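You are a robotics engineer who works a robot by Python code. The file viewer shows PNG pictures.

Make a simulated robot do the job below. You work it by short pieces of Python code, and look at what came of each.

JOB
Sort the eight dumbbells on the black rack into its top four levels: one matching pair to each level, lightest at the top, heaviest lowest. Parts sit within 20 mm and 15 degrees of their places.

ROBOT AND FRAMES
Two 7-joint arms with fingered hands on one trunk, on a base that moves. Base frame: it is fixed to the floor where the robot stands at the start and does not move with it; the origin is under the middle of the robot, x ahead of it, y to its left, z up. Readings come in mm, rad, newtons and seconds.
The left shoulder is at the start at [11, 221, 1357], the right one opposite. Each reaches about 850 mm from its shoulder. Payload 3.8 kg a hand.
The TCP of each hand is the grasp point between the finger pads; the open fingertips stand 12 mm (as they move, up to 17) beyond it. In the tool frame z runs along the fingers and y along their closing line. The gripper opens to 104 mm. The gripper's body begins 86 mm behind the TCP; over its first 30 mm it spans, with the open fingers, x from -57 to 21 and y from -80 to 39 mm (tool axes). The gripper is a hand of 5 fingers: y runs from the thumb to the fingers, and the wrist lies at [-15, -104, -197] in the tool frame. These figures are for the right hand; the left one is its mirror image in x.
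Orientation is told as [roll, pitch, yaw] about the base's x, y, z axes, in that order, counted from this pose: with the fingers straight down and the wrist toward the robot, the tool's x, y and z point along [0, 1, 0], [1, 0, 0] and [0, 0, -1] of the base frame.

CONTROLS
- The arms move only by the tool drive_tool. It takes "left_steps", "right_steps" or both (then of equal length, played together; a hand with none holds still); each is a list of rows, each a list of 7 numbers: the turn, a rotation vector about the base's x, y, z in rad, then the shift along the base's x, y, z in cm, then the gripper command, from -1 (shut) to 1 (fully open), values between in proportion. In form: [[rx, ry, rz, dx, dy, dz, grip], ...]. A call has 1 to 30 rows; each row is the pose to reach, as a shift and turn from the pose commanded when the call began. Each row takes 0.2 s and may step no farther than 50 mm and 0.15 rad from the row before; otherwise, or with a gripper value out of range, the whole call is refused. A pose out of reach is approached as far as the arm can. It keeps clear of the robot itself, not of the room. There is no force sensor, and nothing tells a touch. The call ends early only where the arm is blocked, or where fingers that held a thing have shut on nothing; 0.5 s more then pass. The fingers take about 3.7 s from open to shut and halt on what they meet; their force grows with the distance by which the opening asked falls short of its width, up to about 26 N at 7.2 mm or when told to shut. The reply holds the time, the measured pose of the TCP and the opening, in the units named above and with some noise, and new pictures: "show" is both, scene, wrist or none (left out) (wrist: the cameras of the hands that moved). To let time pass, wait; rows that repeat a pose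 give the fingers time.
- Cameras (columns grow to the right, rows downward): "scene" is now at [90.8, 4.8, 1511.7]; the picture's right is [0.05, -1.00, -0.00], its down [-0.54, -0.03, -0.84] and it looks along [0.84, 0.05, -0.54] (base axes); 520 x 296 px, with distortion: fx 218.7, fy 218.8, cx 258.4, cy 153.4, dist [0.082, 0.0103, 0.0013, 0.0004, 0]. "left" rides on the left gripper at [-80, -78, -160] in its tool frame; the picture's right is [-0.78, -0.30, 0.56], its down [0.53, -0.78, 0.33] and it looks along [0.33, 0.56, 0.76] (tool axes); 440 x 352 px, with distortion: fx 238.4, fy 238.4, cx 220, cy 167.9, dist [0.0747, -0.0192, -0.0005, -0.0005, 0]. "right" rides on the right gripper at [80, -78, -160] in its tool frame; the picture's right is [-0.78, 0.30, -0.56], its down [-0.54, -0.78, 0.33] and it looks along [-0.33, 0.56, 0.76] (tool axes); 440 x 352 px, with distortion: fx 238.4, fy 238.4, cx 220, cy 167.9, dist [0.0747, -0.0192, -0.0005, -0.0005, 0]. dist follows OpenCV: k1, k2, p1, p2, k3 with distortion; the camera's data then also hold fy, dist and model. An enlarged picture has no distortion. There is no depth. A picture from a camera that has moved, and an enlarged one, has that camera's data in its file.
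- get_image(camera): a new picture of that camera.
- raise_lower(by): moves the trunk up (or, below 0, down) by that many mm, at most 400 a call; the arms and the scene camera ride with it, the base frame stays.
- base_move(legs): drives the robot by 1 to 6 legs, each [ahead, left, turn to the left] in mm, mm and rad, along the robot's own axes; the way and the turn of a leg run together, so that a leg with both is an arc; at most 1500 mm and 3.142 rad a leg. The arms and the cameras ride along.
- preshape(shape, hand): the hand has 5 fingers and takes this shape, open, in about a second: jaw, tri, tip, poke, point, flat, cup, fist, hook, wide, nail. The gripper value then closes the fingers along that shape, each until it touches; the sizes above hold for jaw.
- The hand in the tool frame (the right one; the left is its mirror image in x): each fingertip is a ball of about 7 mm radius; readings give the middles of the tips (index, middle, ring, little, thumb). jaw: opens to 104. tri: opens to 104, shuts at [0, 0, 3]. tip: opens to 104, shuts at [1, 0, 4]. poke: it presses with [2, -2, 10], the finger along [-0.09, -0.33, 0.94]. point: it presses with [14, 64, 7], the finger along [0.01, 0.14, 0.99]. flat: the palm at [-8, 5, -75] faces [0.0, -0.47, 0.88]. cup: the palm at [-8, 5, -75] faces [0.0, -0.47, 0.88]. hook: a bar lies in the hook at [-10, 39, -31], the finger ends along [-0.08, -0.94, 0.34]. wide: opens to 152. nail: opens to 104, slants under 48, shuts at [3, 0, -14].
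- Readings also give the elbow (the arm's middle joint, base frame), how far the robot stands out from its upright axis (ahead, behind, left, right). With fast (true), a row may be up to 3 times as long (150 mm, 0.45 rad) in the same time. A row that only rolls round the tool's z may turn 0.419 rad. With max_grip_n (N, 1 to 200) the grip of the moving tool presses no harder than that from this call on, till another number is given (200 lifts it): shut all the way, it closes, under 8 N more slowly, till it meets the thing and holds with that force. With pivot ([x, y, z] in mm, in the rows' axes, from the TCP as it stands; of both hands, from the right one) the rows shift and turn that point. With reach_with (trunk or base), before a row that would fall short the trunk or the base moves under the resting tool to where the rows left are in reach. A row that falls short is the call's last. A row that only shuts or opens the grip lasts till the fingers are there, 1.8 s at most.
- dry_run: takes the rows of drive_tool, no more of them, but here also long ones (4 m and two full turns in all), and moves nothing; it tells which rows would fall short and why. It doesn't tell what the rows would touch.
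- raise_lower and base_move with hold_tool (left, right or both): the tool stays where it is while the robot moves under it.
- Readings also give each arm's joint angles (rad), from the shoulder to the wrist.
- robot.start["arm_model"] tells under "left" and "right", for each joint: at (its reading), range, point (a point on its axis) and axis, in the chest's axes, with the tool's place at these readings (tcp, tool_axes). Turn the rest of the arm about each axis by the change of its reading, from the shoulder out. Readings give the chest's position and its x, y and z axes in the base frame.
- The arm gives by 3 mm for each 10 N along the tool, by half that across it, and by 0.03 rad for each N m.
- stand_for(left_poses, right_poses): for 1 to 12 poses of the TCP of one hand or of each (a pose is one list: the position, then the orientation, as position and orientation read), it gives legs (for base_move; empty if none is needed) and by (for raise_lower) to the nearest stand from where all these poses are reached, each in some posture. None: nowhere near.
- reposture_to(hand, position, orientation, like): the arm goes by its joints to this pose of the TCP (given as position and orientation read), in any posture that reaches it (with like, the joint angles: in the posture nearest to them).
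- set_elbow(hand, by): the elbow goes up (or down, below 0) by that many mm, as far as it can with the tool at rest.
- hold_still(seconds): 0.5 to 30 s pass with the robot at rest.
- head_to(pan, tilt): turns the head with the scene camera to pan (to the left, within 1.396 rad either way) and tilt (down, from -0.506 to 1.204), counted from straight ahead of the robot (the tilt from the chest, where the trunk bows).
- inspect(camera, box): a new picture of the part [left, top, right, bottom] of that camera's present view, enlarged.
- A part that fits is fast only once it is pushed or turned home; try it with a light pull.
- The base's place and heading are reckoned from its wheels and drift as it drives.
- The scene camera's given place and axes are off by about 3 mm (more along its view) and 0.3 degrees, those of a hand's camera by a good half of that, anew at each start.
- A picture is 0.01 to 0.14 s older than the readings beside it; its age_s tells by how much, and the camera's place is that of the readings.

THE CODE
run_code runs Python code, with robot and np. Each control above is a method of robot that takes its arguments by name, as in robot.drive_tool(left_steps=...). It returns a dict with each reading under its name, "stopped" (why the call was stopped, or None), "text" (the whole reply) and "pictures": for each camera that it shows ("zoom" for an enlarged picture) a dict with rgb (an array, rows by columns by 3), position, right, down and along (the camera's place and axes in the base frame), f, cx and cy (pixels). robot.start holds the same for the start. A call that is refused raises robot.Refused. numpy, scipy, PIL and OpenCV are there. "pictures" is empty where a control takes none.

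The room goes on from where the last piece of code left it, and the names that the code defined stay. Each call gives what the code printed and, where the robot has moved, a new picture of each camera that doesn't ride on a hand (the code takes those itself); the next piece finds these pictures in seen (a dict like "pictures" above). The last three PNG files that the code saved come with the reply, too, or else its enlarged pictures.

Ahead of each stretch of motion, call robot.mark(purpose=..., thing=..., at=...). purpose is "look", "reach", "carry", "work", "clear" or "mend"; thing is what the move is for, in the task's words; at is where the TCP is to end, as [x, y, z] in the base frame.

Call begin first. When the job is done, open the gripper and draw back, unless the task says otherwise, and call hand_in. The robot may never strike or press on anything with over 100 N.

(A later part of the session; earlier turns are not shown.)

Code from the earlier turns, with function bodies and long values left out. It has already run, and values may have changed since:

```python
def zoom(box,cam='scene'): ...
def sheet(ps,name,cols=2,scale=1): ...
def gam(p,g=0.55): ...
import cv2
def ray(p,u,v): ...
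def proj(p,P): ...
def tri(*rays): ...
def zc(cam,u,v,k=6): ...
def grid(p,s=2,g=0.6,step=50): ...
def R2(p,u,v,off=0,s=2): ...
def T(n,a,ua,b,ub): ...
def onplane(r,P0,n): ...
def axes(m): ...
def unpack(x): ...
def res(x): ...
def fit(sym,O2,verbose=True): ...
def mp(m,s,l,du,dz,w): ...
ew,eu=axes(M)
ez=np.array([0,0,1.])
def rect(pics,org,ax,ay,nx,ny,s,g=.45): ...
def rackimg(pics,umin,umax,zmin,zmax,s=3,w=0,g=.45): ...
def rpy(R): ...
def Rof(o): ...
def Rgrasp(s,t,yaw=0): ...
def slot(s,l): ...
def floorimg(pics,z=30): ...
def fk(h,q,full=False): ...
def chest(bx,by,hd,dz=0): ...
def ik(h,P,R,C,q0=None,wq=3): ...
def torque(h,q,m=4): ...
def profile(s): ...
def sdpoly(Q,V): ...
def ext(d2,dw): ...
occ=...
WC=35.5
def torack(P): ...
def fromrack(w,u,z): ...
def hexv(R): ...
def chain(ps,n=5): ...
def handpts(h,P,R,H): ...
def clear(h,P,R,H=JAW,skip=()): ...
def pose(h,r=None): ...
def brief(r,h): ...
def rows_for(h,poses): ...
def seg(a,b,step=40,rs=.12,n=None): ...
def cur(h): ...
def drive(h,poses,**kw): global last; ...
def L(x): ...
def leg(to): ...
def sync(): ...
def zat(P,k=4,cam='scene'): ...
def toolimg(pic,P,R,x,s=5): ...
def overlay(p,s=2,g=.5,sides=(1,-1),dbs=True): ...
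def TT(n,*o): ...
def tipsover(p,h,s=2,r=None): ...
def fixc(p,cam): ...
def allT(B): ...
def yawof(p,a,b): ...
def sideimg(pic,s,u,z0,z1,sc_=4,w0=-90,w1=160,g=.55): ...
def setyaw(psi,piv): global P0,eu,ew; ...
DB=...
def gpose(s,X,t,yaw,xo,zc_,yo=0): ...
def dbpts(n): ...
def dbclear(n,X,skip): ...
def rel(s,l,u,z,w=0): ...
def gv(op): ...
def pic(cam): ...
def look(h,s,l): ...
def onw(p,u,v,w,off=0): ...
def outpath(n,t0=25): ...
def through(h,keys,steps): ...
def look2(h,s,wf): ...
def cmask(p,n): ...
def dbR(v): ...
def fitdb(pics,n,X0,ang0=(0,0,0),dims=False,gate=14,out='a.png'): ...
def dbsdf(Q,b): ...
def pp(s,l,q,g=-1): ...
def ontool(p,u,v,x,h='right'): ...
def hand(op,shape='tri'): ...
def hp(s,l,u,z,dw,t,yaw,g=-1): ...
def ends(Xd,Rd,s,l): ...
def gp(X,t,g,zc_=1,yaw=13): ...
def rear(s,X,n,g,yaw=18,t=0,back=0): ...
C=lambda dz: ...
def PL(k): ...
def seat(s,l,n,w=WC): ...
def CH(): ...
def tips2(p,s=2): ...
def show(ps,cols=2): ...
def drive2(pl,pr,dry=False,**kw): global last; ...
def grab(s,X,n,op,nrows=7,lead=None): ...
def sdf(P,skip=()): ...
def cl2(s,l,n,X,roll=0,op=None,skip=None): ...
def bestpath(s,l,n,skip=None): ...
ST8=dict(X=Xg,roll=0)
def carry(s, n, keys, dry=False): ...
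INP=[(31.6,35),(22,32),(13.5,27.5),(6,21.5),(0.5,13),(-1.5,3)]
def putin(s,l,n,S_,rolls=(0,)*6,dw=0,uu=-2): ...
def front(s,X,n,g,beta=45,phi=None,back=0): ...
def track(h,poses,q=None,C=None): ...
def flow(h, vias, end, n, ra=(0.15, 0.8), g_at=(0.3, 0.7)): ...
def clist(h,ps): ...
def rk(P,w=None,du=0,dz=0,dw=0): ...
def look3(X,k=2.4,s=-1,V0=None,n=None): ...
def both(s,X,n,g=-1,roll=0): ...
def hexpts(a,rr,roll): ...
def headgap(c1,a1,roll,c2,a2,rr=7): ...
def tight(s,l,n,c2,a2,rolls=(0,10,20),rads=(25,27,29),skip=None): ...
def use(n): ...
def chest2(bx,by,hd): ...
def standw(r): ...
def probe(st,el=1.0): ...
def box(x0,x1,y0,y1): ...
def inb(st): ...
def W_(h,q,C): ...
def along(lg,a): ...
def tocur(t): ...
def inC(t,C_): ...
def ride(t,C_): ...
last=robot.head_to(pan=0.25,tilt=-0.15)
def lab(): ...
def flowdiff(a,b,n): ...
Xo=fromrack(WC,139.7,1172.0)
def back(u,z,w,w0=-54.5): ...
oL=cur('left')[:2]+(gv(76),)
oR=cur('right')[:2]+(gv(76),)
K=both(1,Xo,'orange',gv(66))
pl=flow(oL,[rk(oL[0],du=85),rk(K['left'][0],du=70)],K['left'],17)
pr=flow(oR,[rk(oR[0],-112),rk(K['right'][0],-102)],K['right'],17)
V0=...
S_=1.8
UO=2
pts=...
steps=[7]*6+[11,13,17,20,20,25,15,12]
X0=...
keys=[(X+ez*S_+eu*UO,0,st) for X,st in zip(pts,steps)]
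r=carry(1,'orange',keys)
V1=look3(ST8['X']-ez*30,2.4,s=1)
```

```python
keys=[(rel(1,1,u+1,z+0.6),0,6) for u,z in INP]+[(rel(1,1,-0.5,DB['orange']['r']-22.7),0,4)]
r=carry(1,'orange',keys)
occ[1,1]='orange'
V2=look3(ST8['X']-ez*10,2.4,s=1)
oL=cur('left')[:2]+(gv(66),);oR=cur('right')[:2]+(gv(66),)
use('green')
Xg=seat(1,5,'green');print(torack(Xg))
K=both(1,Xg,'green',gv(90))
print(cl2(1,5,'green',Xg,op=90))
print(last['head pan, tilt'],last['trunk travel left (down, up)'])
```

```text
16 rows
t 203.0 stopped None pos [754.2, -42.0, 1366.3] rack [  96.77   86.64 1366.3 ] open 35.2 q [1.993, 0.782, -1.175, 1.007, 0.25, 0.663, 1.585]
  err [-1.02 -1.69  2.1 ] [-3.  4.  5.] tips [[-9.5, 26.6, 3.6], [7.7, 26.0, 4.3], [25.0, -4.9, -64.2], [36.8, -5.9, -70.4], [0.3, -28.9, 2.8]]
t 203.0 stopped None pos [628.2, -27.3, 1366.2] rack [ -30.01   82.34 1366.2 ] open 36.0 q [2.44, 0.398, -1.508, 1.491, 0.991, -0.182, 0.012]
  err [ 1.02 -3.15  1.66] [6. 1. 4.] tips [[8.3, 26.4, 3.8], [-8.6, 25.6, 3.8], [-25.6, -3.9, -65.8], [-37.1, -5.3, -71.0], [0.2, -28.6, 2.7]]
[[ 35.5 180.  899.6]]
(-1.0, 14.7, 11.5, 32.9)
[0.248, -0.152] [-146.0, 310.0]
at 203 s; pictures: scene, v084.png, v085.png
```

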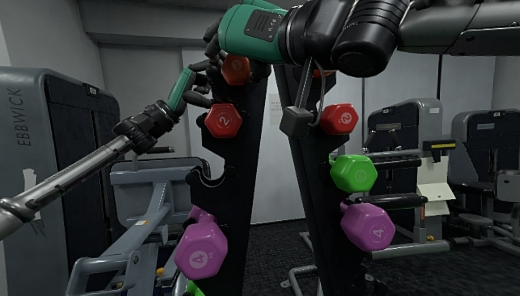

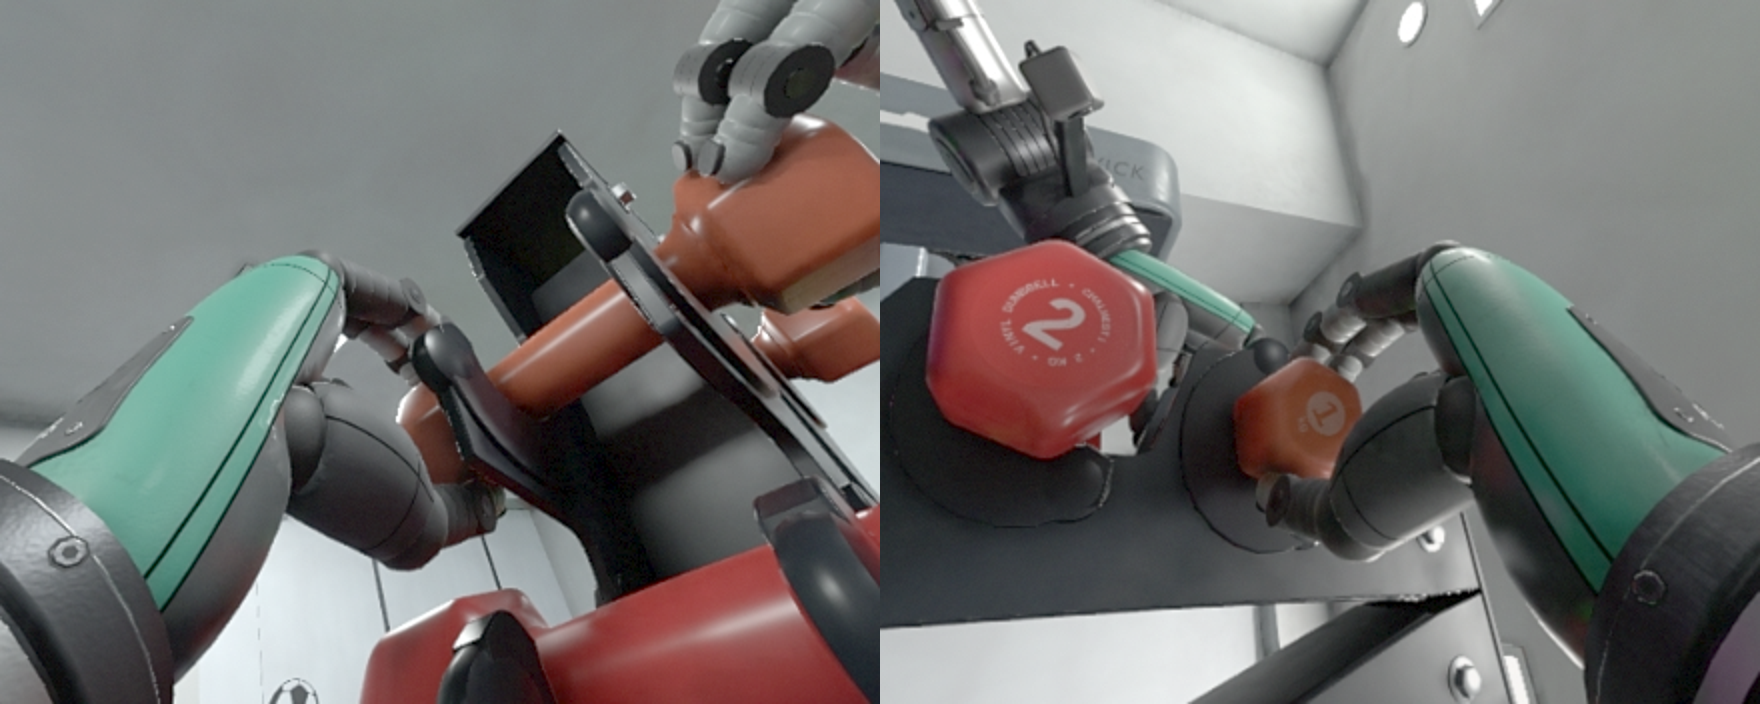

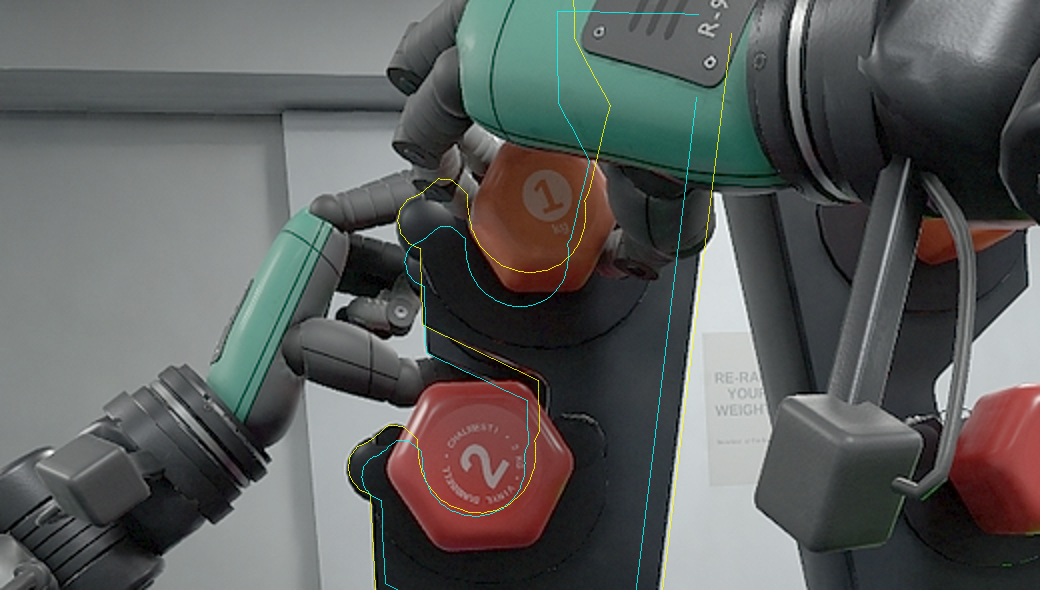

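```python
p=seen['scene'];c=np.array(p['position']);al=np.array(p['along']);print(c,np.degrees(np.arcsin(al[2])))
h=al.copy();h[2]=0;h/=np.linalg.norm(h)
for nm,P in [('L1 top',fromrack(-44,85,1390)),('R1 top',fromrack(-44,-85,1390)),('L1 c',fromrack(-44,85,1365)),('green c',fromrack(-63,180,900)),('green bottom',fromrack(-63,180,865)),('green rear top',fromrack(125,180,933))]:
    d=P-c;print(nm,np.degrees(np.arctan2(d[2],d@h)))
for v in(0,295):
    o,d=ray(p,220,v);print(v,np.degrees(np.arctan2(d[2],d@h)))
```

```text
[ 249.3   66.4 1254.5] -5.2499068667246815
L1 top 19.884251752412087
R1 top 18.508164740280098
L1 c 16.433566967141825
green c -46.27234893488519
green bottom -48.957477091504934
green rear top -31.525481820799058
0 29.108622829535904
295 -36.7070589014426
at 203 s; pictures: none, as the robot has not moved
```

```python
robot.mark(purpose='clear',thing='orange 1 kg dumbbell (left)',at=L(oL[0]))
r=drive2([oL],[oR])
sc1=fixc(zat(seat(1,1,'orange')-ew*80,4),'scene')
robot.mark(purpose='look',thing='green 3 kg dumbbell (left, level 5)',at=L(oL[0]))
r=robot.head_to(pan=0.25,tilt=0.10)
sc=fixc(zat(Xg-ew*70+ez*30,4),'scene')
show([rackimg([sc1],20,160,1290,1430,5,-44.5,.6),rackimg([sc],110,250,840,980,5,-63,.6)],2)
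show([overlay(sc,sides=(1,),g=.55)],1)
```

```text
t 205.5 stopped None pos [755.5, -41.7, 1365.3] rack [  98.02   87.13 1365.3 ] open 66.1 q [1.991, 0.778, -1.175, 1.0, 0.248, 0.67, 1.583]
  err [ 0.28 -1.39  1.1 ] [-2.  2. -0.] tips [[-9.2, 39.9, 4.3], [8.8, 39.0, 3.8], [24.1, -7.7, -55.8], [36.8, -7.7, -61.7], [-0.1, -40.5, 2.6]]
t 205.5 stopped None pos [630.3, -26.2, 1364.2] rack [ -28.1    83.75 1364.2 ] open 67.1 q [2.435, 0.391, -1.506, 1.485, 0.986, -0.182, 0.01]
  err [ 3.12 -2.05 -0.34] [2. 2. 2.] tips [[8.1, 39.9, 4.5], [-9.0, 39.3, 4.7], [-25.3, -7.0, -55.6], [-37.4, -8.8, -62.3], [0.0, -42.4, 2.6]]
at 207 s; pictures: scene, v086.png, v087.png
```

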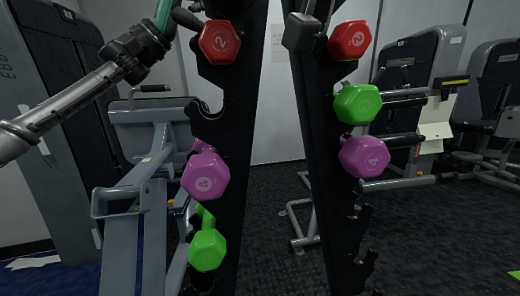

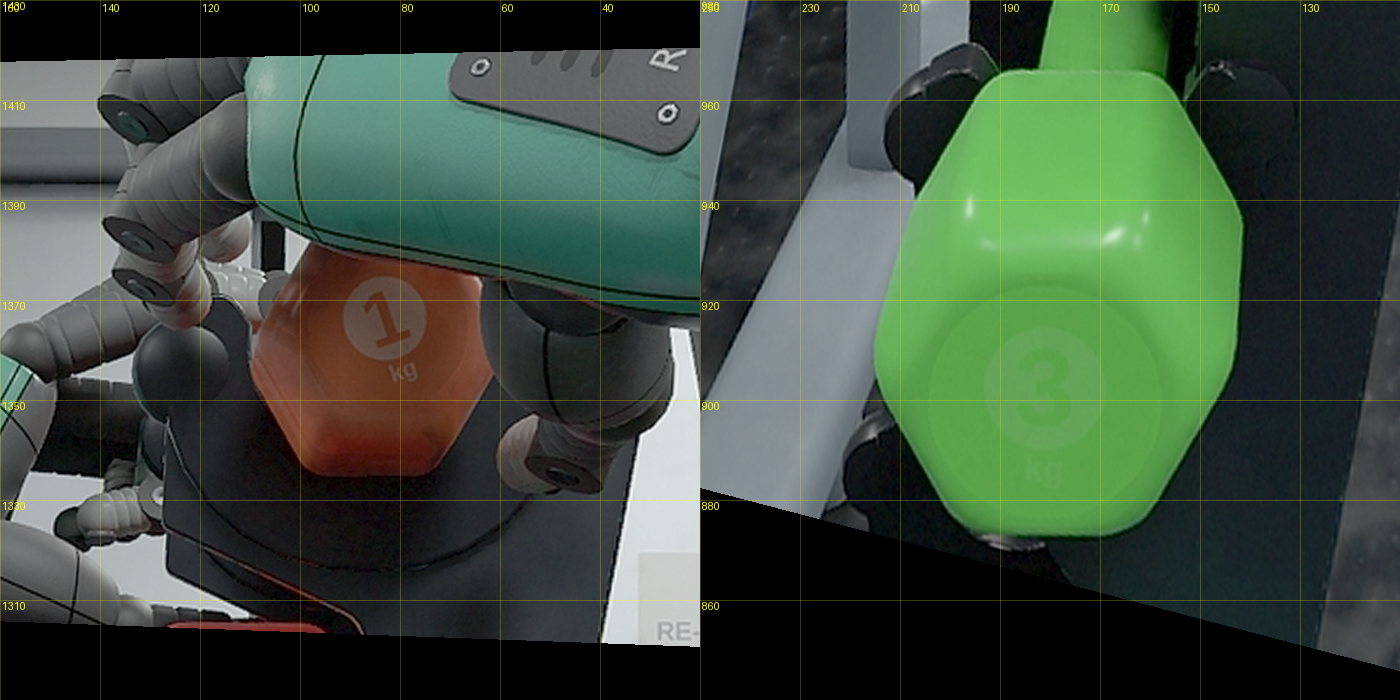

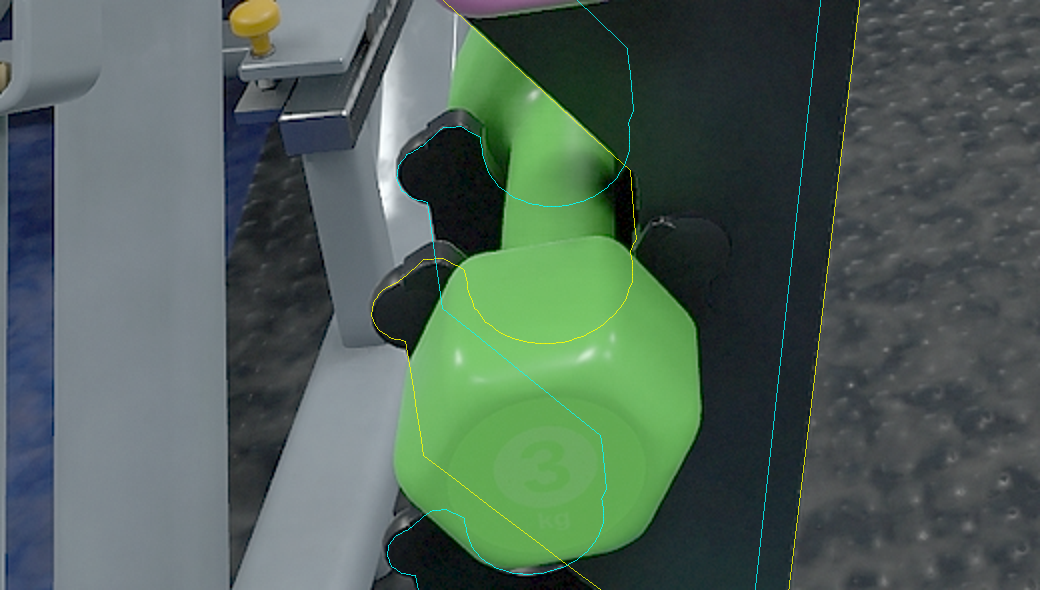

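```python
Xg=fromrack(WC,180.5,900);K=both(1,Xg+eu*1.5,'green',gv(90))
pl=flow(oL,[rk(oL[0],du=90),fromrack(104,262,1130),rk(K['left'][0],du=88,dz=10)],K['left'],27)
pr=flow(oR,[rk(oR[0],-125),rk(K['right'][0],-135,dz=8)],K['right'],27)
print(clist('left',pl));print(clist('right',pr))
print(max(np.linalg.norm(a[0]-b[0]) for P in(pl,pr) for a,b in zip(P[1:],P[:-1])))
print(drive2(pl,pr,True))
for h,x in(('left',-1),('right',1)):
    p,R,_=K[h];print(h,'cam',torack(p+R@[80*x,-78,-160]),'wrist',torack(p+R@[-15*x,-104,-197]))
pics_=[(k,v) for k,v in globals().items() if isinstance(v,dict) and 'rgb' in v and 'position' in v]
print([(k,L(np.round(v['position'])),v['rgb'].shape[:2]) for k,v in pics_])
a=robot.inspect(camera='scene',box=[20,70,260,296])['pictures']['zoom'];show([a['rgb']],1)
show([cv2.resize(robot.start['pictures']['scene']['rgb'],None,fx=3,fy=3,interpolation=cv2.INTER_CUBIC)],1)
```

```text
[9.7, 10.4, 12.4, 15.6, 23.9, 31.5, 31.1, 38.6, 52.2, 47.5, 43.5, 56.3, 56.6, 47.2, 52.3, 63.3, 55.5, 56.6, 45.8, 41.4, 41.9, 38.2, 26.9, 16.8, 11.0, 9.7, 7.1]
[9.7, 12.4, 19.7, 30.7, 44.3, 55.2, 61.9, 60.2, 60.4, 61.2, 67.3, 80.2, 76.9, 62.6, 53.2, 49.5, 48.9, 53.5, 61.9, 55.7, 47.0, 37.0, 24.4, 14.8, 9.7, 8.5, 7.1]
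35.30881532256859
every row is in reach
left fingertips at the last pose, as now bent (base frame): [[770.0, 48.0, 940.0], [788.0, 51.0, 940.0], [795.0, 113.0, 893.0], [806.0, 121.0, 892.0], [779.0, 51.0, 859.0]]
right fingertips at the last pose, as now bent (base frame): [[641.0, 109.0, 913.0], [642.0, 100.0, 928.0], [579.0, 55.0, 927.0], [574.0, 48.0, 937.0], [630.0, 35.0, 879.0]]
left cam [[-16.95 315.44 822.  ]] wrist [[ 63.08 378.6  796.  ]]
right cam [[-213.87  139.43  817.73]] wrist [[-233.81   66.92  891.32]]
[('b', [90.0, -238.0, 1513.0], (295, 520)), ('S0', [91.0, 5.0, 1512.0], (296, 520)), ('sc', [252.0, 73.0, 1230.0], (295, 520)), ('F', [54.0, -19.0, 1465.0], (296, 520)), ('S1', [89.0, -240.0, 1514.0], (296, 520)), ('z1', [89.0, -240.0, 1514.0], (295, 520)), ('w1', [538.0, -500.0, 1231.0], (352, 440)), ('w1c', [542.0, -502.0, 1230.0], (352, 440)), ('w', [537.0, -325.0, 1319.0], (352, 440)), ('ac', [521.0, -408.0, 1166.0], (351, 440)), ('bc', [89.0, -238.0, 1513.0], (295, 520)), ('b2', [89.0, -237.0, 1513.0], (295, 520)), ('w2', [530.0, -380.0, 1151.0], (352, 440)), ('w3', [531.0, -377.0, 1145.0], (352, 440)), ('zz1', [535.0, -326.0, 1369.0], (351, 440)), ('wl', [628.0, 302.0, 1104.0], (352, 440)), ('wr', [576.0, -421.0, 1195.0], (352, 440)), ('s_l', [234.0, -252.0, 1250.0], (295, 520)), ('s_r', [234.0, -252.0, 1250.0], (295, 520)), ('l1', [401.0, -50.0, 1195.0], (351, 440)), ('l2', [401.0, -50.0, 1195.0], (351, 440)), ('s_k', [234.0, -252.0, 1250.0], (295, 520)), ('r_k', [580.0, -424.0, 1193.0], (351, 440)), ('s_kc', [233.0, -250.0, 1250.0], (295, 520)), ('lz', [360.0, -193.0, 826.0], (351, 440)), ('so', [233.0, -250.0, 1251.0], (295, 520)), ('sr_', [235.0, -250.0, 1250.0], (295, 520)), ('rz', [585.0, -474.0, 827.0], (351, 440)), ('sg_', [233.0, -250.0, 1251.0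], (295, 520)), ('la', [463.0, -9.0, 1180.0], (351, 440)), ('lb', [445.0, 18.0, 1124.0], (351, 440)), ('lc', [472.0, 61.0, 1125.0], (351, 440)), ('la_', [628.0, 302.0, 1104.0], (351, 440)), ('lb_', [628.0, 302.0, 1104.0], (351, 440)), ('sa_', [250.0, 68.0, 1253.0], (295, 520)), ('sb_', [250.0, 68.0, 1253.0], (295, 520)), ('st_', [250.0, 68.0, 1253.0], (295, 520)), ('sa2', [251.0, 71.0, 1252.0], (295, 520)), ('sb2', [251.0, 71.0, 1252.0], (295, 520)), ('sc1', [251.0, 71.0, 1253.0], (295, 520))]
at 207 s; pictures: scene, v088.png, v089.png
```

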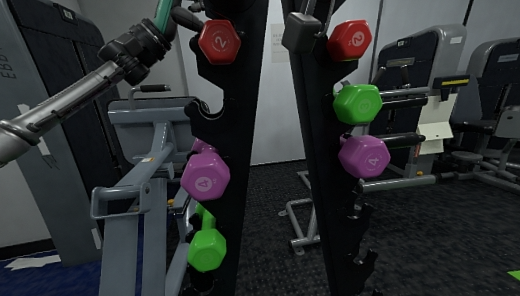

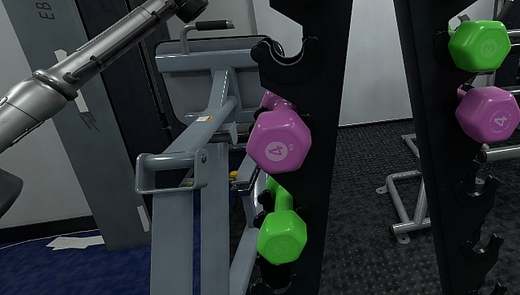

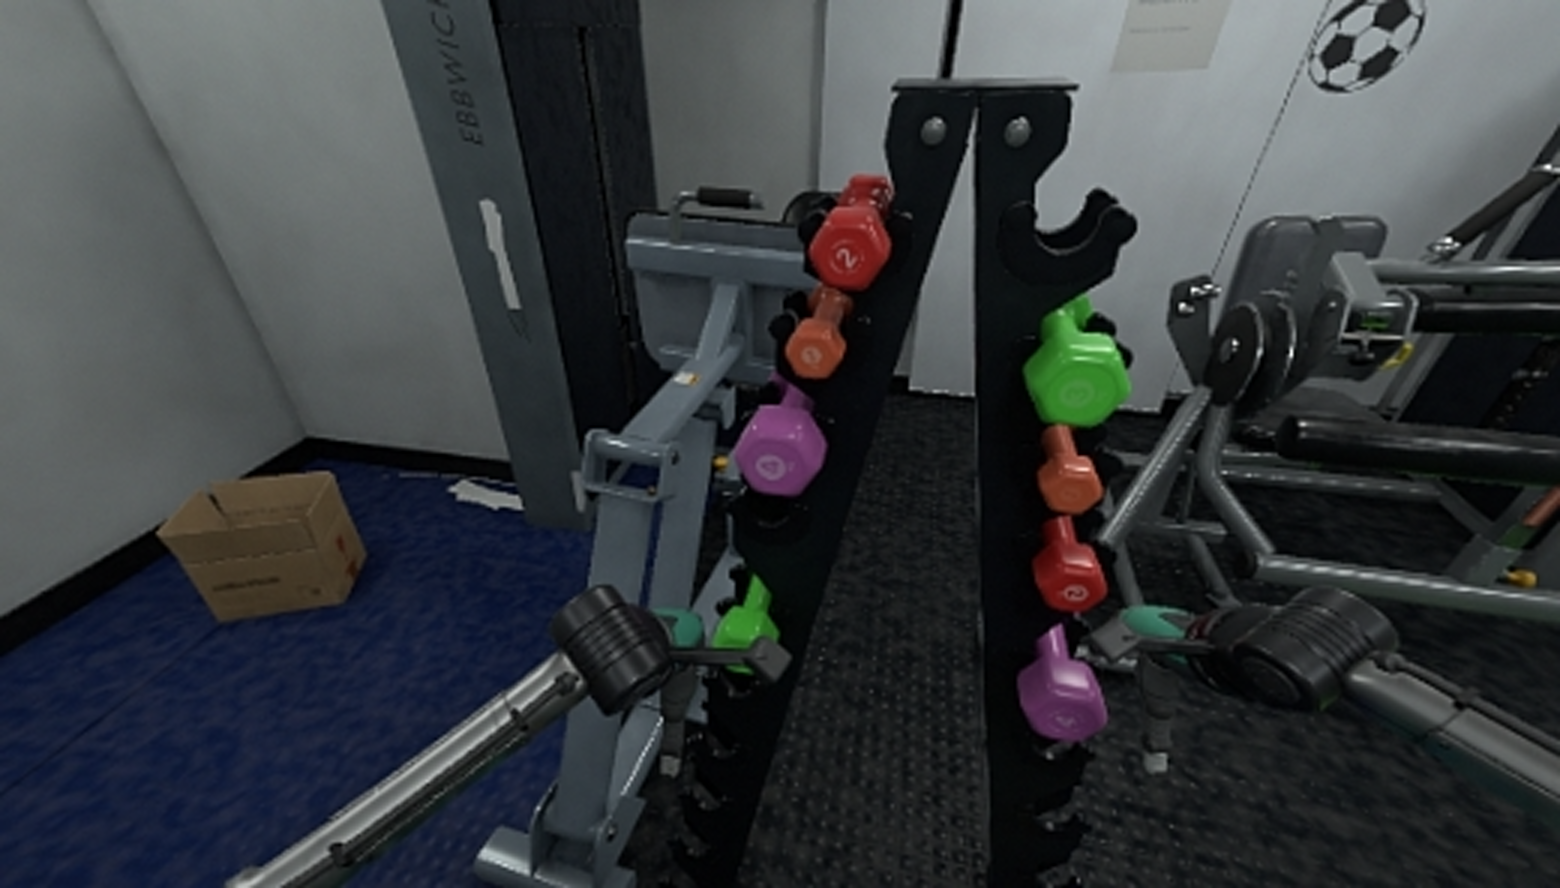

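```python
def tri2(p1,uv1,p2,uv2):
    o1,d1=ray(p1,*uv1);o2,d2=ray(p2,*uv2);t=np.linalg.lstsq(np.c_[d1,-d2],o2-o1,rcond=None)[0];A=o1+t[0]*d1;B=o2+t[1]*d2;return torack((A+B)/2)[0],np.linalg.norm(A-B)
s0=robot.start['pictures']['scene']
print(tri2(s0,(196.5,144.5),a,(138,155)),tri2(s0,(225,152),a,(203.5,158)),tri2(s0,(195,162),a,(138,192)),tri2(s0,(228,126),a,(204,118.5)))
print(last['left_elbow'],last['right_elbow'])
```

```text
(array([428.88, 601.1 , 868.28]), np.float64(4.336653592182876)) (array([459.15, 444.26, 817.8 ]), np.float64(5.969423465296564)) (array([384.79, 606.12, 775.16]), np.float64(2.3426747506147327)) (array([698.32, 498.18, 867.26]), np.float64(11.606796504620842))
[540.9, 337.0, 1106.8] [157.6, -262.7, 1224.3]
at 207 s; pictures: none, as the robot has not moved
```

```python
robot.mark(purpose='reach',thing='green 3 kg dumbbell (left, level 5)',at=L(K['left'][0]))
r=drive2(pl,pr)
Va=look3(Xg+ez*40,2.4,s=1)
show([sideimg(Va[0],1,180,850,960,5)],1)
```

```text
t 212.5 stopped None pos [777.8, 54.0, 900.4] rack [105.76 185.09 900.4 ] open 89.5 q [1.114, 0.911, -1.211, 0.967, 0.695, 1.318, 0.766]
  err [-0.67 -0.64  0.4 ] [-4. -0. -1.] tips [[-9.0, 52.4, 4.0], [8.1, 51.8, 3.6], [24.1, -7.7, -55.8], [36.8, -7.7, -61.7], [-0.4, -53.2, 3.4]]
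t 212.5 stopped None pos [631.6, 70.7, 901.7] rack [-41.29 179.75 901.7 ] open 90.0 q [1.049, 0.237, -1.279, 1.728, -0.862, -0.243, 0.606]
  err [ 0.85 -1.87  0.8 ] [-3.  1.  4.] tips [[9.0, 52.0, 3.8], [-7.5, 50.4, 3.7], [-25.3, -7.0, -55.6], [-37.4, -8.8, -62.3], [0.2, -52.6, 2.6]]
at 212 s; pictures: scene, v090.png, v091.png, v092.png
```

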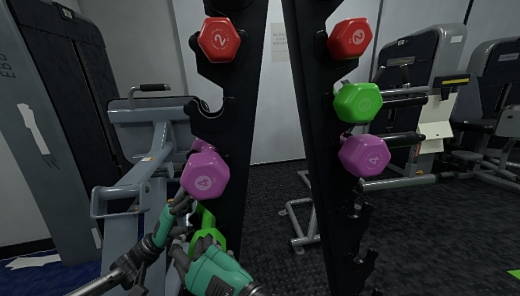

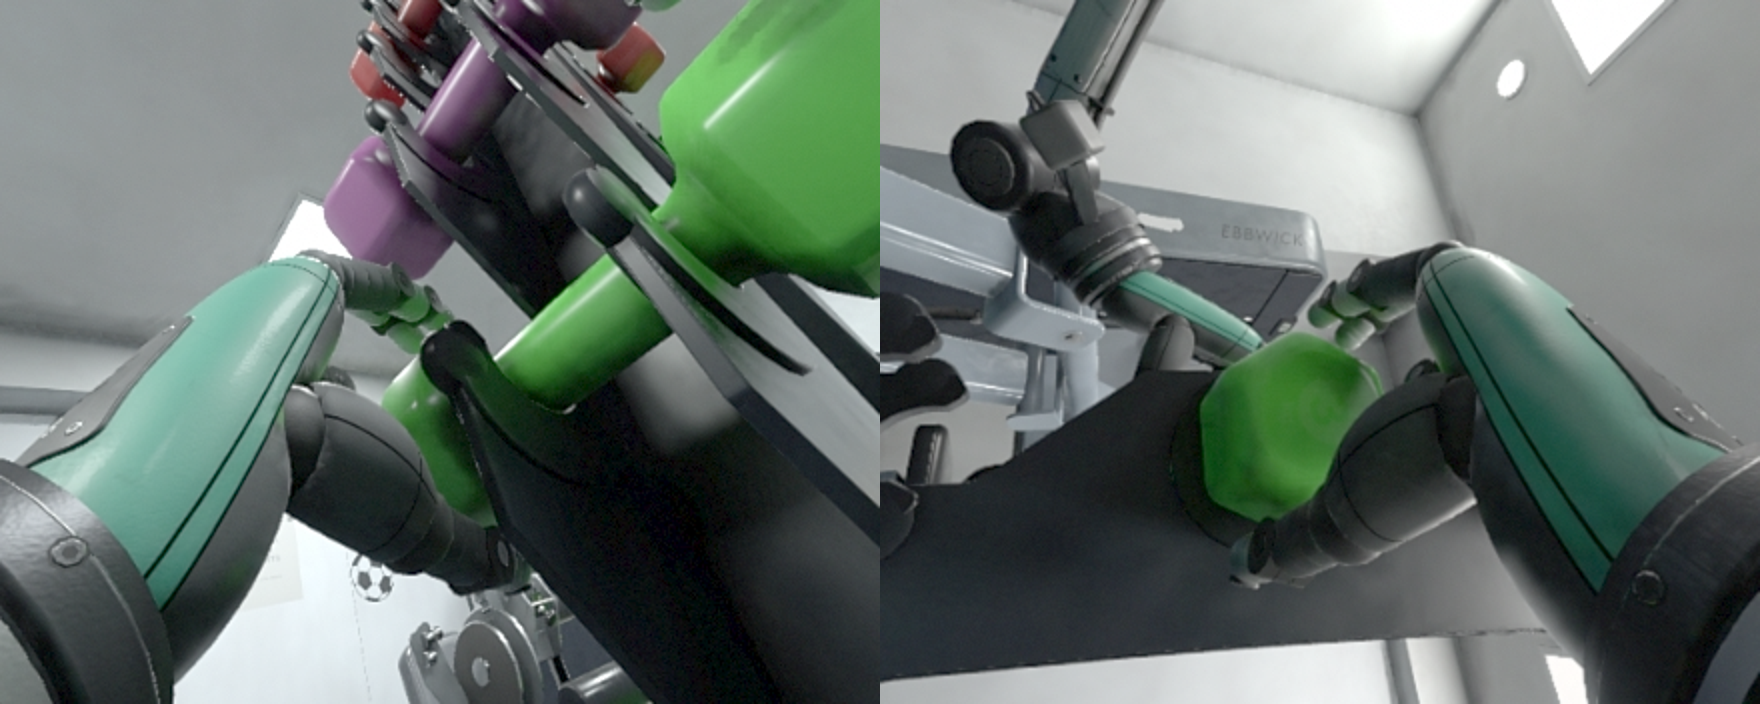

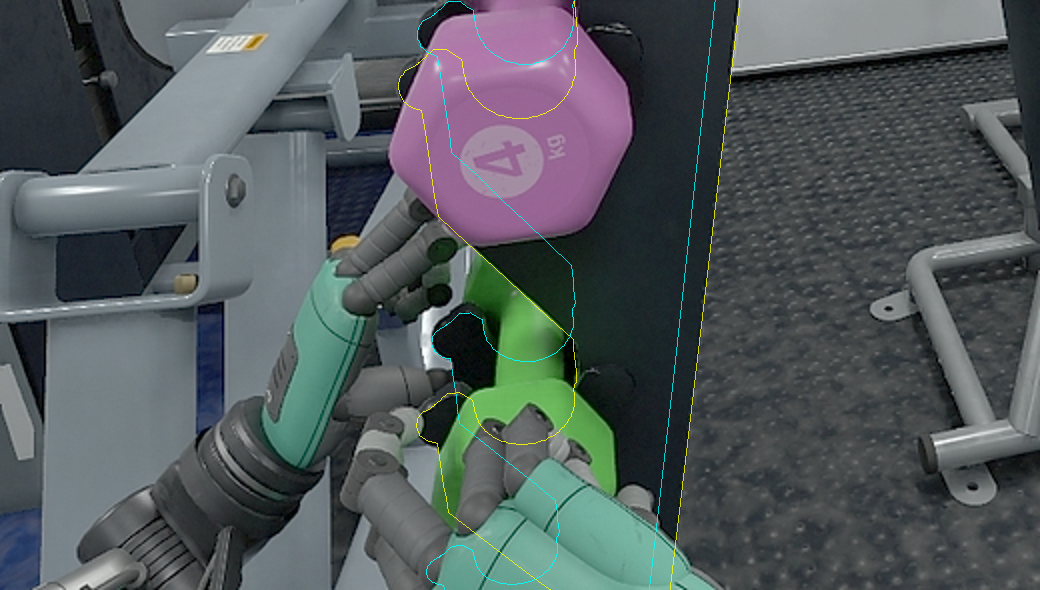

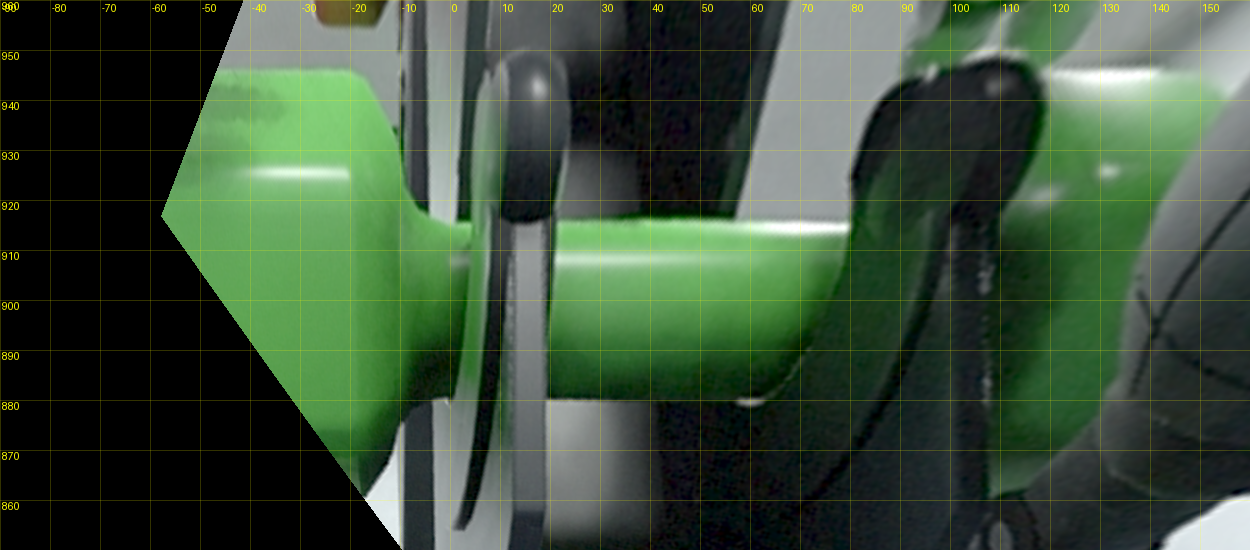

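```python
z_=fixc(robot.inspect(camera='right',box=[140,150,280,280])['pictures']['zoom'],'right')
show([rackimg([z_],120,240,840,960,6,-63,.6)],1)
_=fitdb([Va[0],Va[1],sc],'green',Xg,out=None)
print('L5 out');bestpath(1,5,'green');print('L3 in');bestpath(1,3,'green',skip=[(1,5)])
pts=[rel(1,5,u,z) for u,z in INP[::-1]]+[rel(1,5,50,45),rel(1,5,72,75),rel(1,5,86,115),rel(1,4,108,-6),rel(1,4,101,40),rel(1,3,92,-15),rel(1,3,76,22),rel(1,3,62,33),rel(1,3,48,36)]+[rel(1,3,u,z) for u,z in INP]
X0=Xg
for X in pts:
    q=torack(X)[0]
    print(np.round(q),[cl2(1,5,'green',X0+(X-X0)*t) for t in(.5,1)],round(headgap(q[1:],DB['green']['a'],0,np.array([111.5,1277.]),27.5),1),round(headgap(q[1:],DB['green']['a'],0,np.array([160,1062.3]),37.5),1));X0=X
```

```text
green centre [ 37.9  179.76 905.47] yaw,pitch,roll [-1.17 -6.34  1.5 ] [] inl 0.25
L5 out
   [0.1, 3.0] (6.6, 14.7, 10.3, 32.9)
   [0.0, 13.3] (7.6, 14.7, 9.9, 32.9)
   [5.2, 22.1] (7.3, 14.7, 11.8, 32.9)
   [12.4, 29.3] (7.3, 14.7, 12.7, 33.0)
   [21.2, 34.5] (7.9, 14.7, 16.3, 31.1)
   [31.6, 35.4] (7.6, 14.7, 20.2, 34.6)
L3 in
   [0.1, 3.0] (6.6, 14.7, 10.3, 27.5)
   [0.0, 13.3] (7.6, 14.7, 9.9, 23.6)
   [5.2, 22.1] (7.3, 14.7, 11.6, 23.2)
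   [12.9, 28.4] (6.3, 12.2, 13.1, 23.8)
   [21.5, 33.5] (6.9, 14.7, 16.4, 25.5)
   [31.6, 35.4] (7.6, 14.7, 20.2, 29.8)
[ 35. 180. 910.] [(4.3, 14.7, 11.0, 32.9), (5.2, 14.7, 10.0, 32.9)] 308.8 81.5
[ 36. 182. 920.] [(6.6, 14.7, 9.6, 32.9), (7.0, 14.7, 10.2, 32.9)] 299.2 71.5
[ 36. 187. 928.] [(6.1, 14.7, 11.3, 32.9), (6.3, 14.7, 12.3, 32.9)] 291.6 63.0
[ 36. 194. 934.] [(5.7, 14.7, 12.8, 32.9), (5.3, 14.7, 13.9, 33.1)] 287.0 57.0
[ 36. 203. 939.] [(4.7, 14.7, 14.9, 33.7), (5.3, 14.7, 16.6, 33.4)] 284.3 53.3
[ 36. 213. 942.] [(6.1, 14.7, 18.8, 33.9), (7.2, 14.7, 20.2, 34.9)] 283.6 52.5
[ 36. 231. 952.] [(13.6, 14.7, 24.0, 36.6), (21.9, 15.0, 28.1, 38.8)] 279.2 51.7
[ 36. 253. 982.] [(39.4, 25.8, 38.5, 37.9), (40.6, 26.8, 50.5, 39.6)] 259.3 49.9
[  36.  267. 1022.] [(41.9, 27.9, 53.3, 36.3), (49.1, 33.4, 56.9, 38.8)] 230.6 42.0
[  36.  269. 1062.] [(47.5, 33.3, 60.2, 33.7), (44.8, 30.0, 67.5, 24.9)] 198.9 29.4
[  36.  262. 1108.] [(44.4, 30.7, 59.7, 18.4), (51.0, 35.3, 54.9, 24.1)] 159.7 40.4
[  36.  231. 1165.] [(50.3, 34.5, 49.2, 25.8), (30.2, 19.3, 50.2, 38.4)] 99.0 45.9
[  35.  215. 1202.] [(21.2, 15.1, 51.2, 33.6), (20.2, 14.8, 42.8, 32.9)] 66.2 72.0
[  36.  201. 1213.] [(18.4, 14.9, 38.0, 32.9), (18.0, 14.7, 34.5, 33.0)] 48.6 80.5
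[  36.  187. 1216.] [(16.1, 14.7, 30.1, 33.5), (13.1, 14.7, 27.0, 34.9)] 35.0 83.1
[  35.  171. 1215.] [(9.0, 14.7, 23.8, 33.5), (7.2, 14.7, 20.2, 29.9)] 21.3 82.1
[  36.  161. 1212.] [(6.1, 14.7, 18.8, 28.3), (5.3, 14.7, 16.6, 26.3)] 14.8 79.1
[  36.  152. 1208.] [(4.7, 14.3, 14.9, 25.4), (5.3, 13.3, 13.9, 24.5)] 12.5 74.6
[  36.  145. 1202.] [(5.7, 14.0, 12.8, 24.0), (6.3, 14.7, 12.3, 23.5)] 15.2 68.6
[  36.  139. 1193.] [(6.1, 14.7, 11.3, 23.4), (7.0, 14.7, 10.1, 23.7)] 23.0 60.1
[  36.  137. 1183.] [(6.6, 14.7, 9.6, 25.2), (5.2, 14.7, 10.0, 27.2)] 33.0 50.1
at 212 s; pictures: v093.png
```

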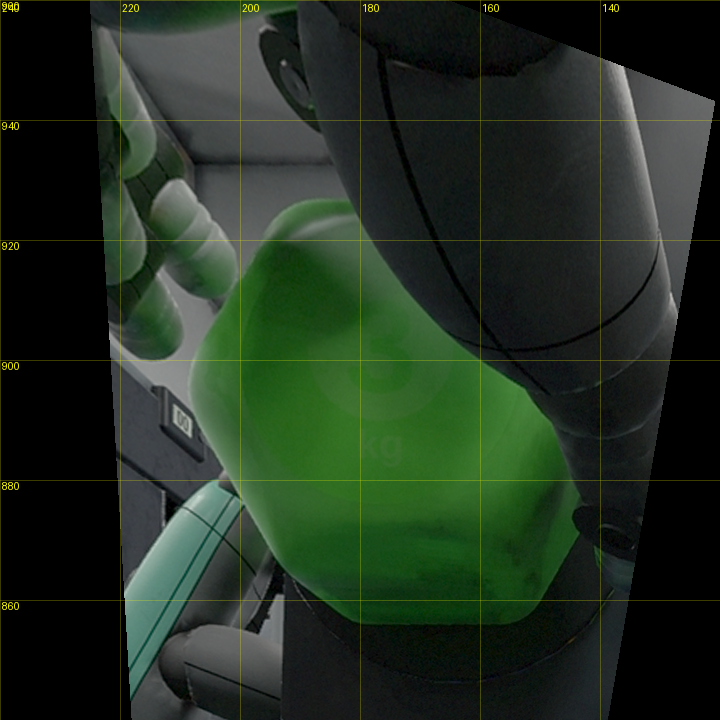

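```python
show([rackimg([V2[1]],40,140,1320,1420,6,-44.5,.6),rackimg([V2[2]],40,140,1320,1420,6,-44.5,.6),rackimg([V0[1]],90,190,1120,1220,6,-44.5,.6)],3)
```

```text
at 212 s; pictures: v094.png
```

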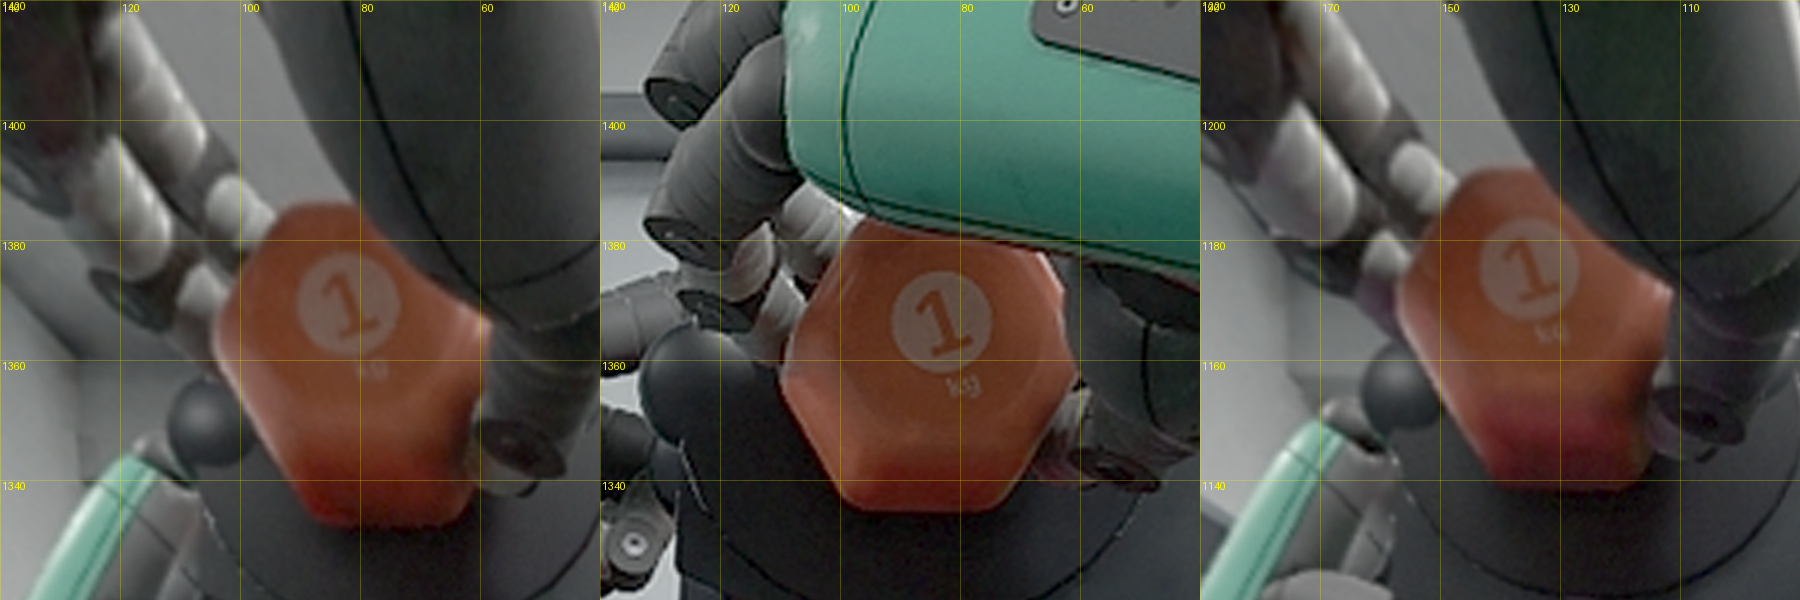

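```python
Xc=Xg+eu*1.2-ez*2.3
K=both(1,Xc,'green',gv(85))
r=drive2([K['left'],K['left'][:2]+(-1,)],[K['right'],K['right'][:2]+(-1,)])
ST8.update(X=Xc,roll=0)
V0=look3(Xg+ez*40,2.4,s=1)
PO=[(0,3),(0,13.3),(5.2,22.1),(12.4,29.3),(21.2,34.5),(31.6,38)]
S_=4.5-2.3
keys1=[(rel(1,5,u+1.2,z+S_),0,6) for u,z in PO]+[(rel(1,5,52,47+S_),0,9)]
print(carry(1,'green',keys1,True))
```

```text
t 215.1 stopped None pos [778.4, 55.2, 897.5] rack [106.18 186.36 897.5 ] open 57.4 q [1.114, 0.906, -1.213, 0.958, 0.693, 1.321, 0.768]
  err [-0.03  0.85 -0.2 ] [-3.  1. -1.] tips [[-8.8, 38.0, 4.4], [7.7, 38.4, 3.9], [23.6, -7.0, -63.8], [36.2, -6.4, -67.5], [-0.6, -39.1, 2.9]]
t 215.1 stopped None pos [631.9, 71.0, 899.0] rack [-41.04 180.09 899.  ] open 61.4 q [1.038, 0.236, -1.272, 1.726, -0.874, -0.236, 0.607]
  err [ 1.19 -1.28  0.4 ] [-3. -1.  3.] tips [[8.9, 36.8, 3.4], [-7.9, 36.5, 3.9], [-25.1, -6.9, -61.2], [-35.7, -7.9, -67.4], [-0.3, -41.2, 3.8]]
16 rows
every row is in reach
left fingertips at the last pose, as now bent (base frame): [[778.0, 99.0, 994.0], [795.0, 101.0, 994.0], [801.0, 171.0, 949.0], [812.0, 177.0, 950.0], [787.0, 101.0, 917.0]]
right fingertips at the last pose, as now bent (base frame): [[648.0, 156.0, 967.0], [650.0, 147.0, 982.0], [581.0, 106.0, 984.0], [577.0, 100.0, 994.0], [638.0, 86.0, 936.0]]
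at 215 s; pictures: scene, v095.png, v096.png
```

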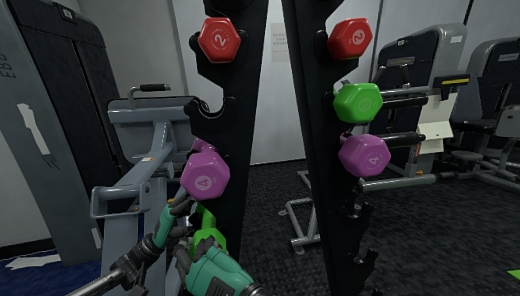

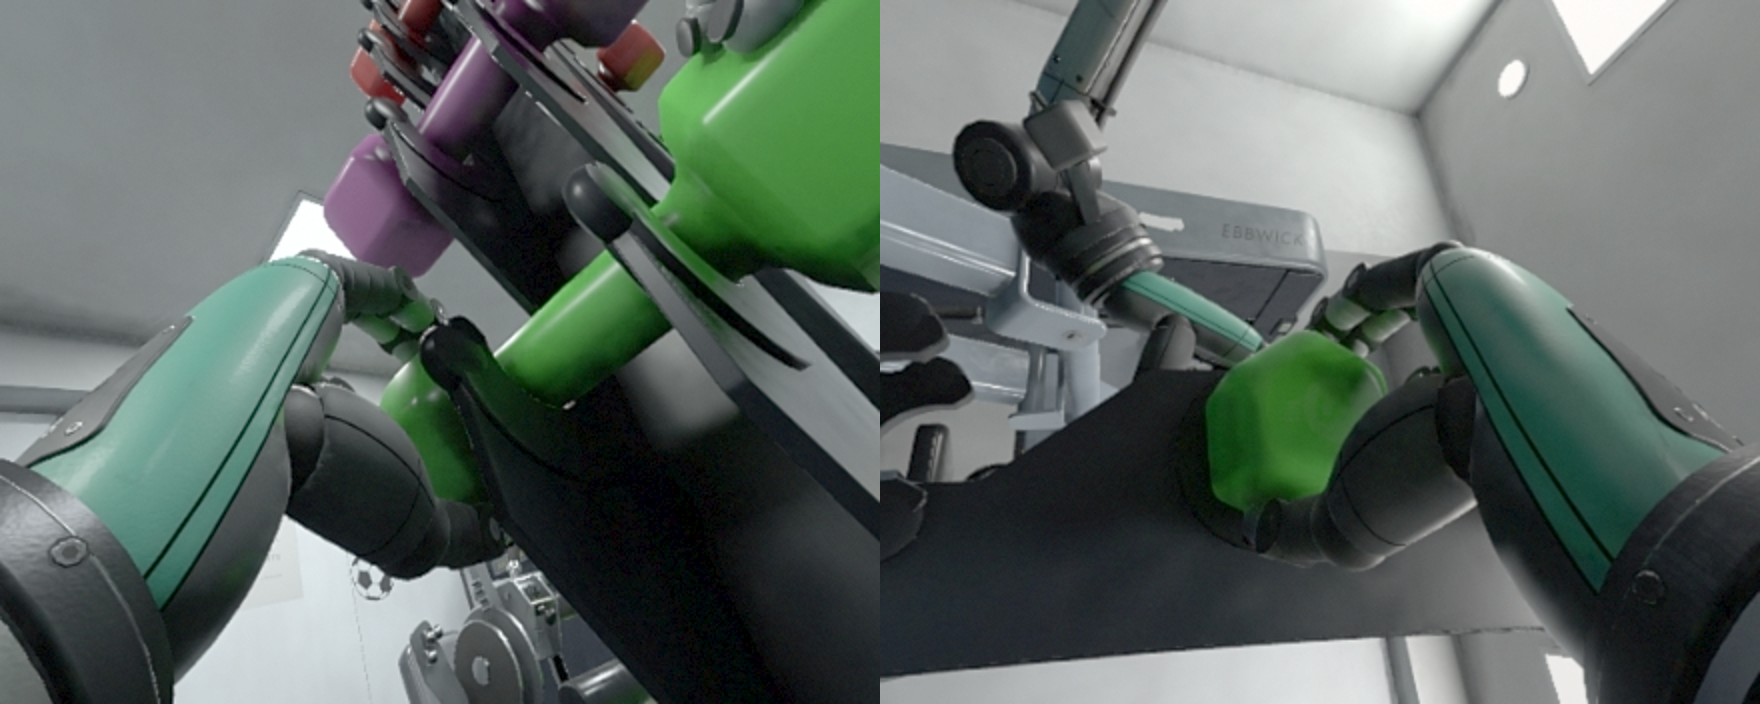

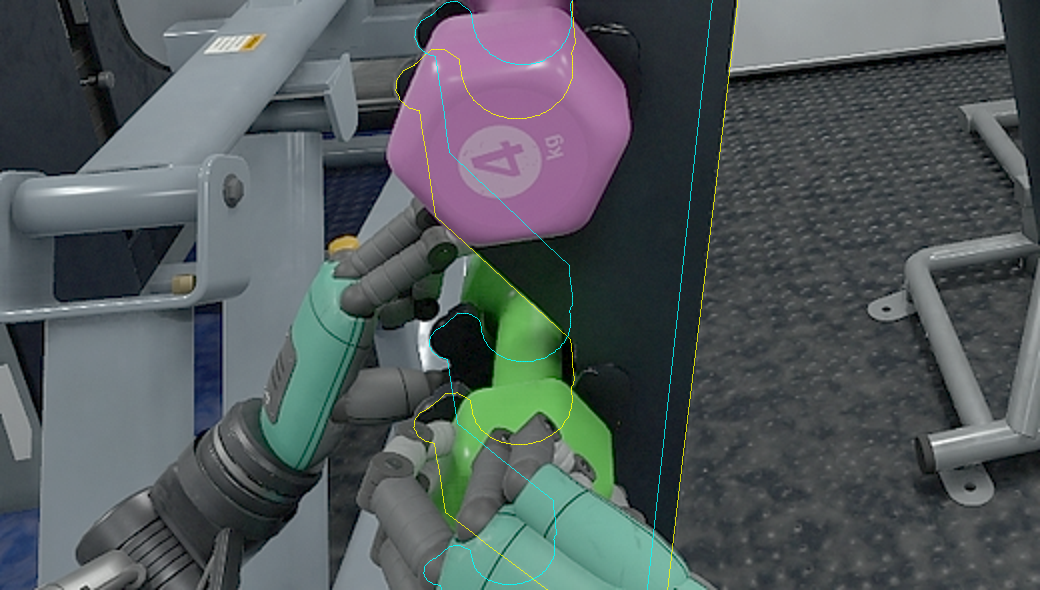

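```python
robot.mark(purpose='carry',thing='green 3 kg dumbbell (left) to level 3',at=L(both(1,seat(1,3,'green'),'green')['left'][0]))
r=carry(1,'green',keys1[:3])
V1=look3(Xg+ez*40,2.4,s=1,V0=V0,n='green')
print(torack(ST8['X']))
z_=fixc(robot.inspect(camera='right',box=[140,150,280,280])['pictures']['zoom'],'right')
show([sideimg(V1[0],1,186,870,980,5),rackimg([z_],130,240,870,980,5,-63,.6)],2)
```

```text
7 rows
t 217.8 stopped None pos [778.1, 58.9, 932.2] rack [105.33 189.98 932.2 ] open 56.8 q [1.152, 1.009, -1.227, 1.105, 0.73, 1.244, 0.764]
  err [-1.18 -1.08  0.9 ] [4. 4. 1.] tips [[-7.8, 33.0, 4.2], [8.6, 32.9, 4.3], [24.6, -3.8, -65.5], [37.1, -4.7, -71.3], [0.0, -44.2, 2.8]]
t 217.8 stopped None pos [631.7, 76.1, 933.0] rack [-42.   185.11 933.  ] open 59.2 q [1.192, 0.251, -1.349, 1.787, -0.686, -0.346, 0.562]
  err [ 0.14 -1.81  0.8 ] [4. 8. 1.] tips [[9.4, 32.6, 4.0], [-7.7, 33.2, 4.0], [-25.8, -4.1, -66.9], [-37.2, -6.0, -71.0], [2.3, -43.7, 4.2]]
[[ 35.5 187.4 931.3]]
at 218 s; pictures: scene, v097.png, v098.png
```

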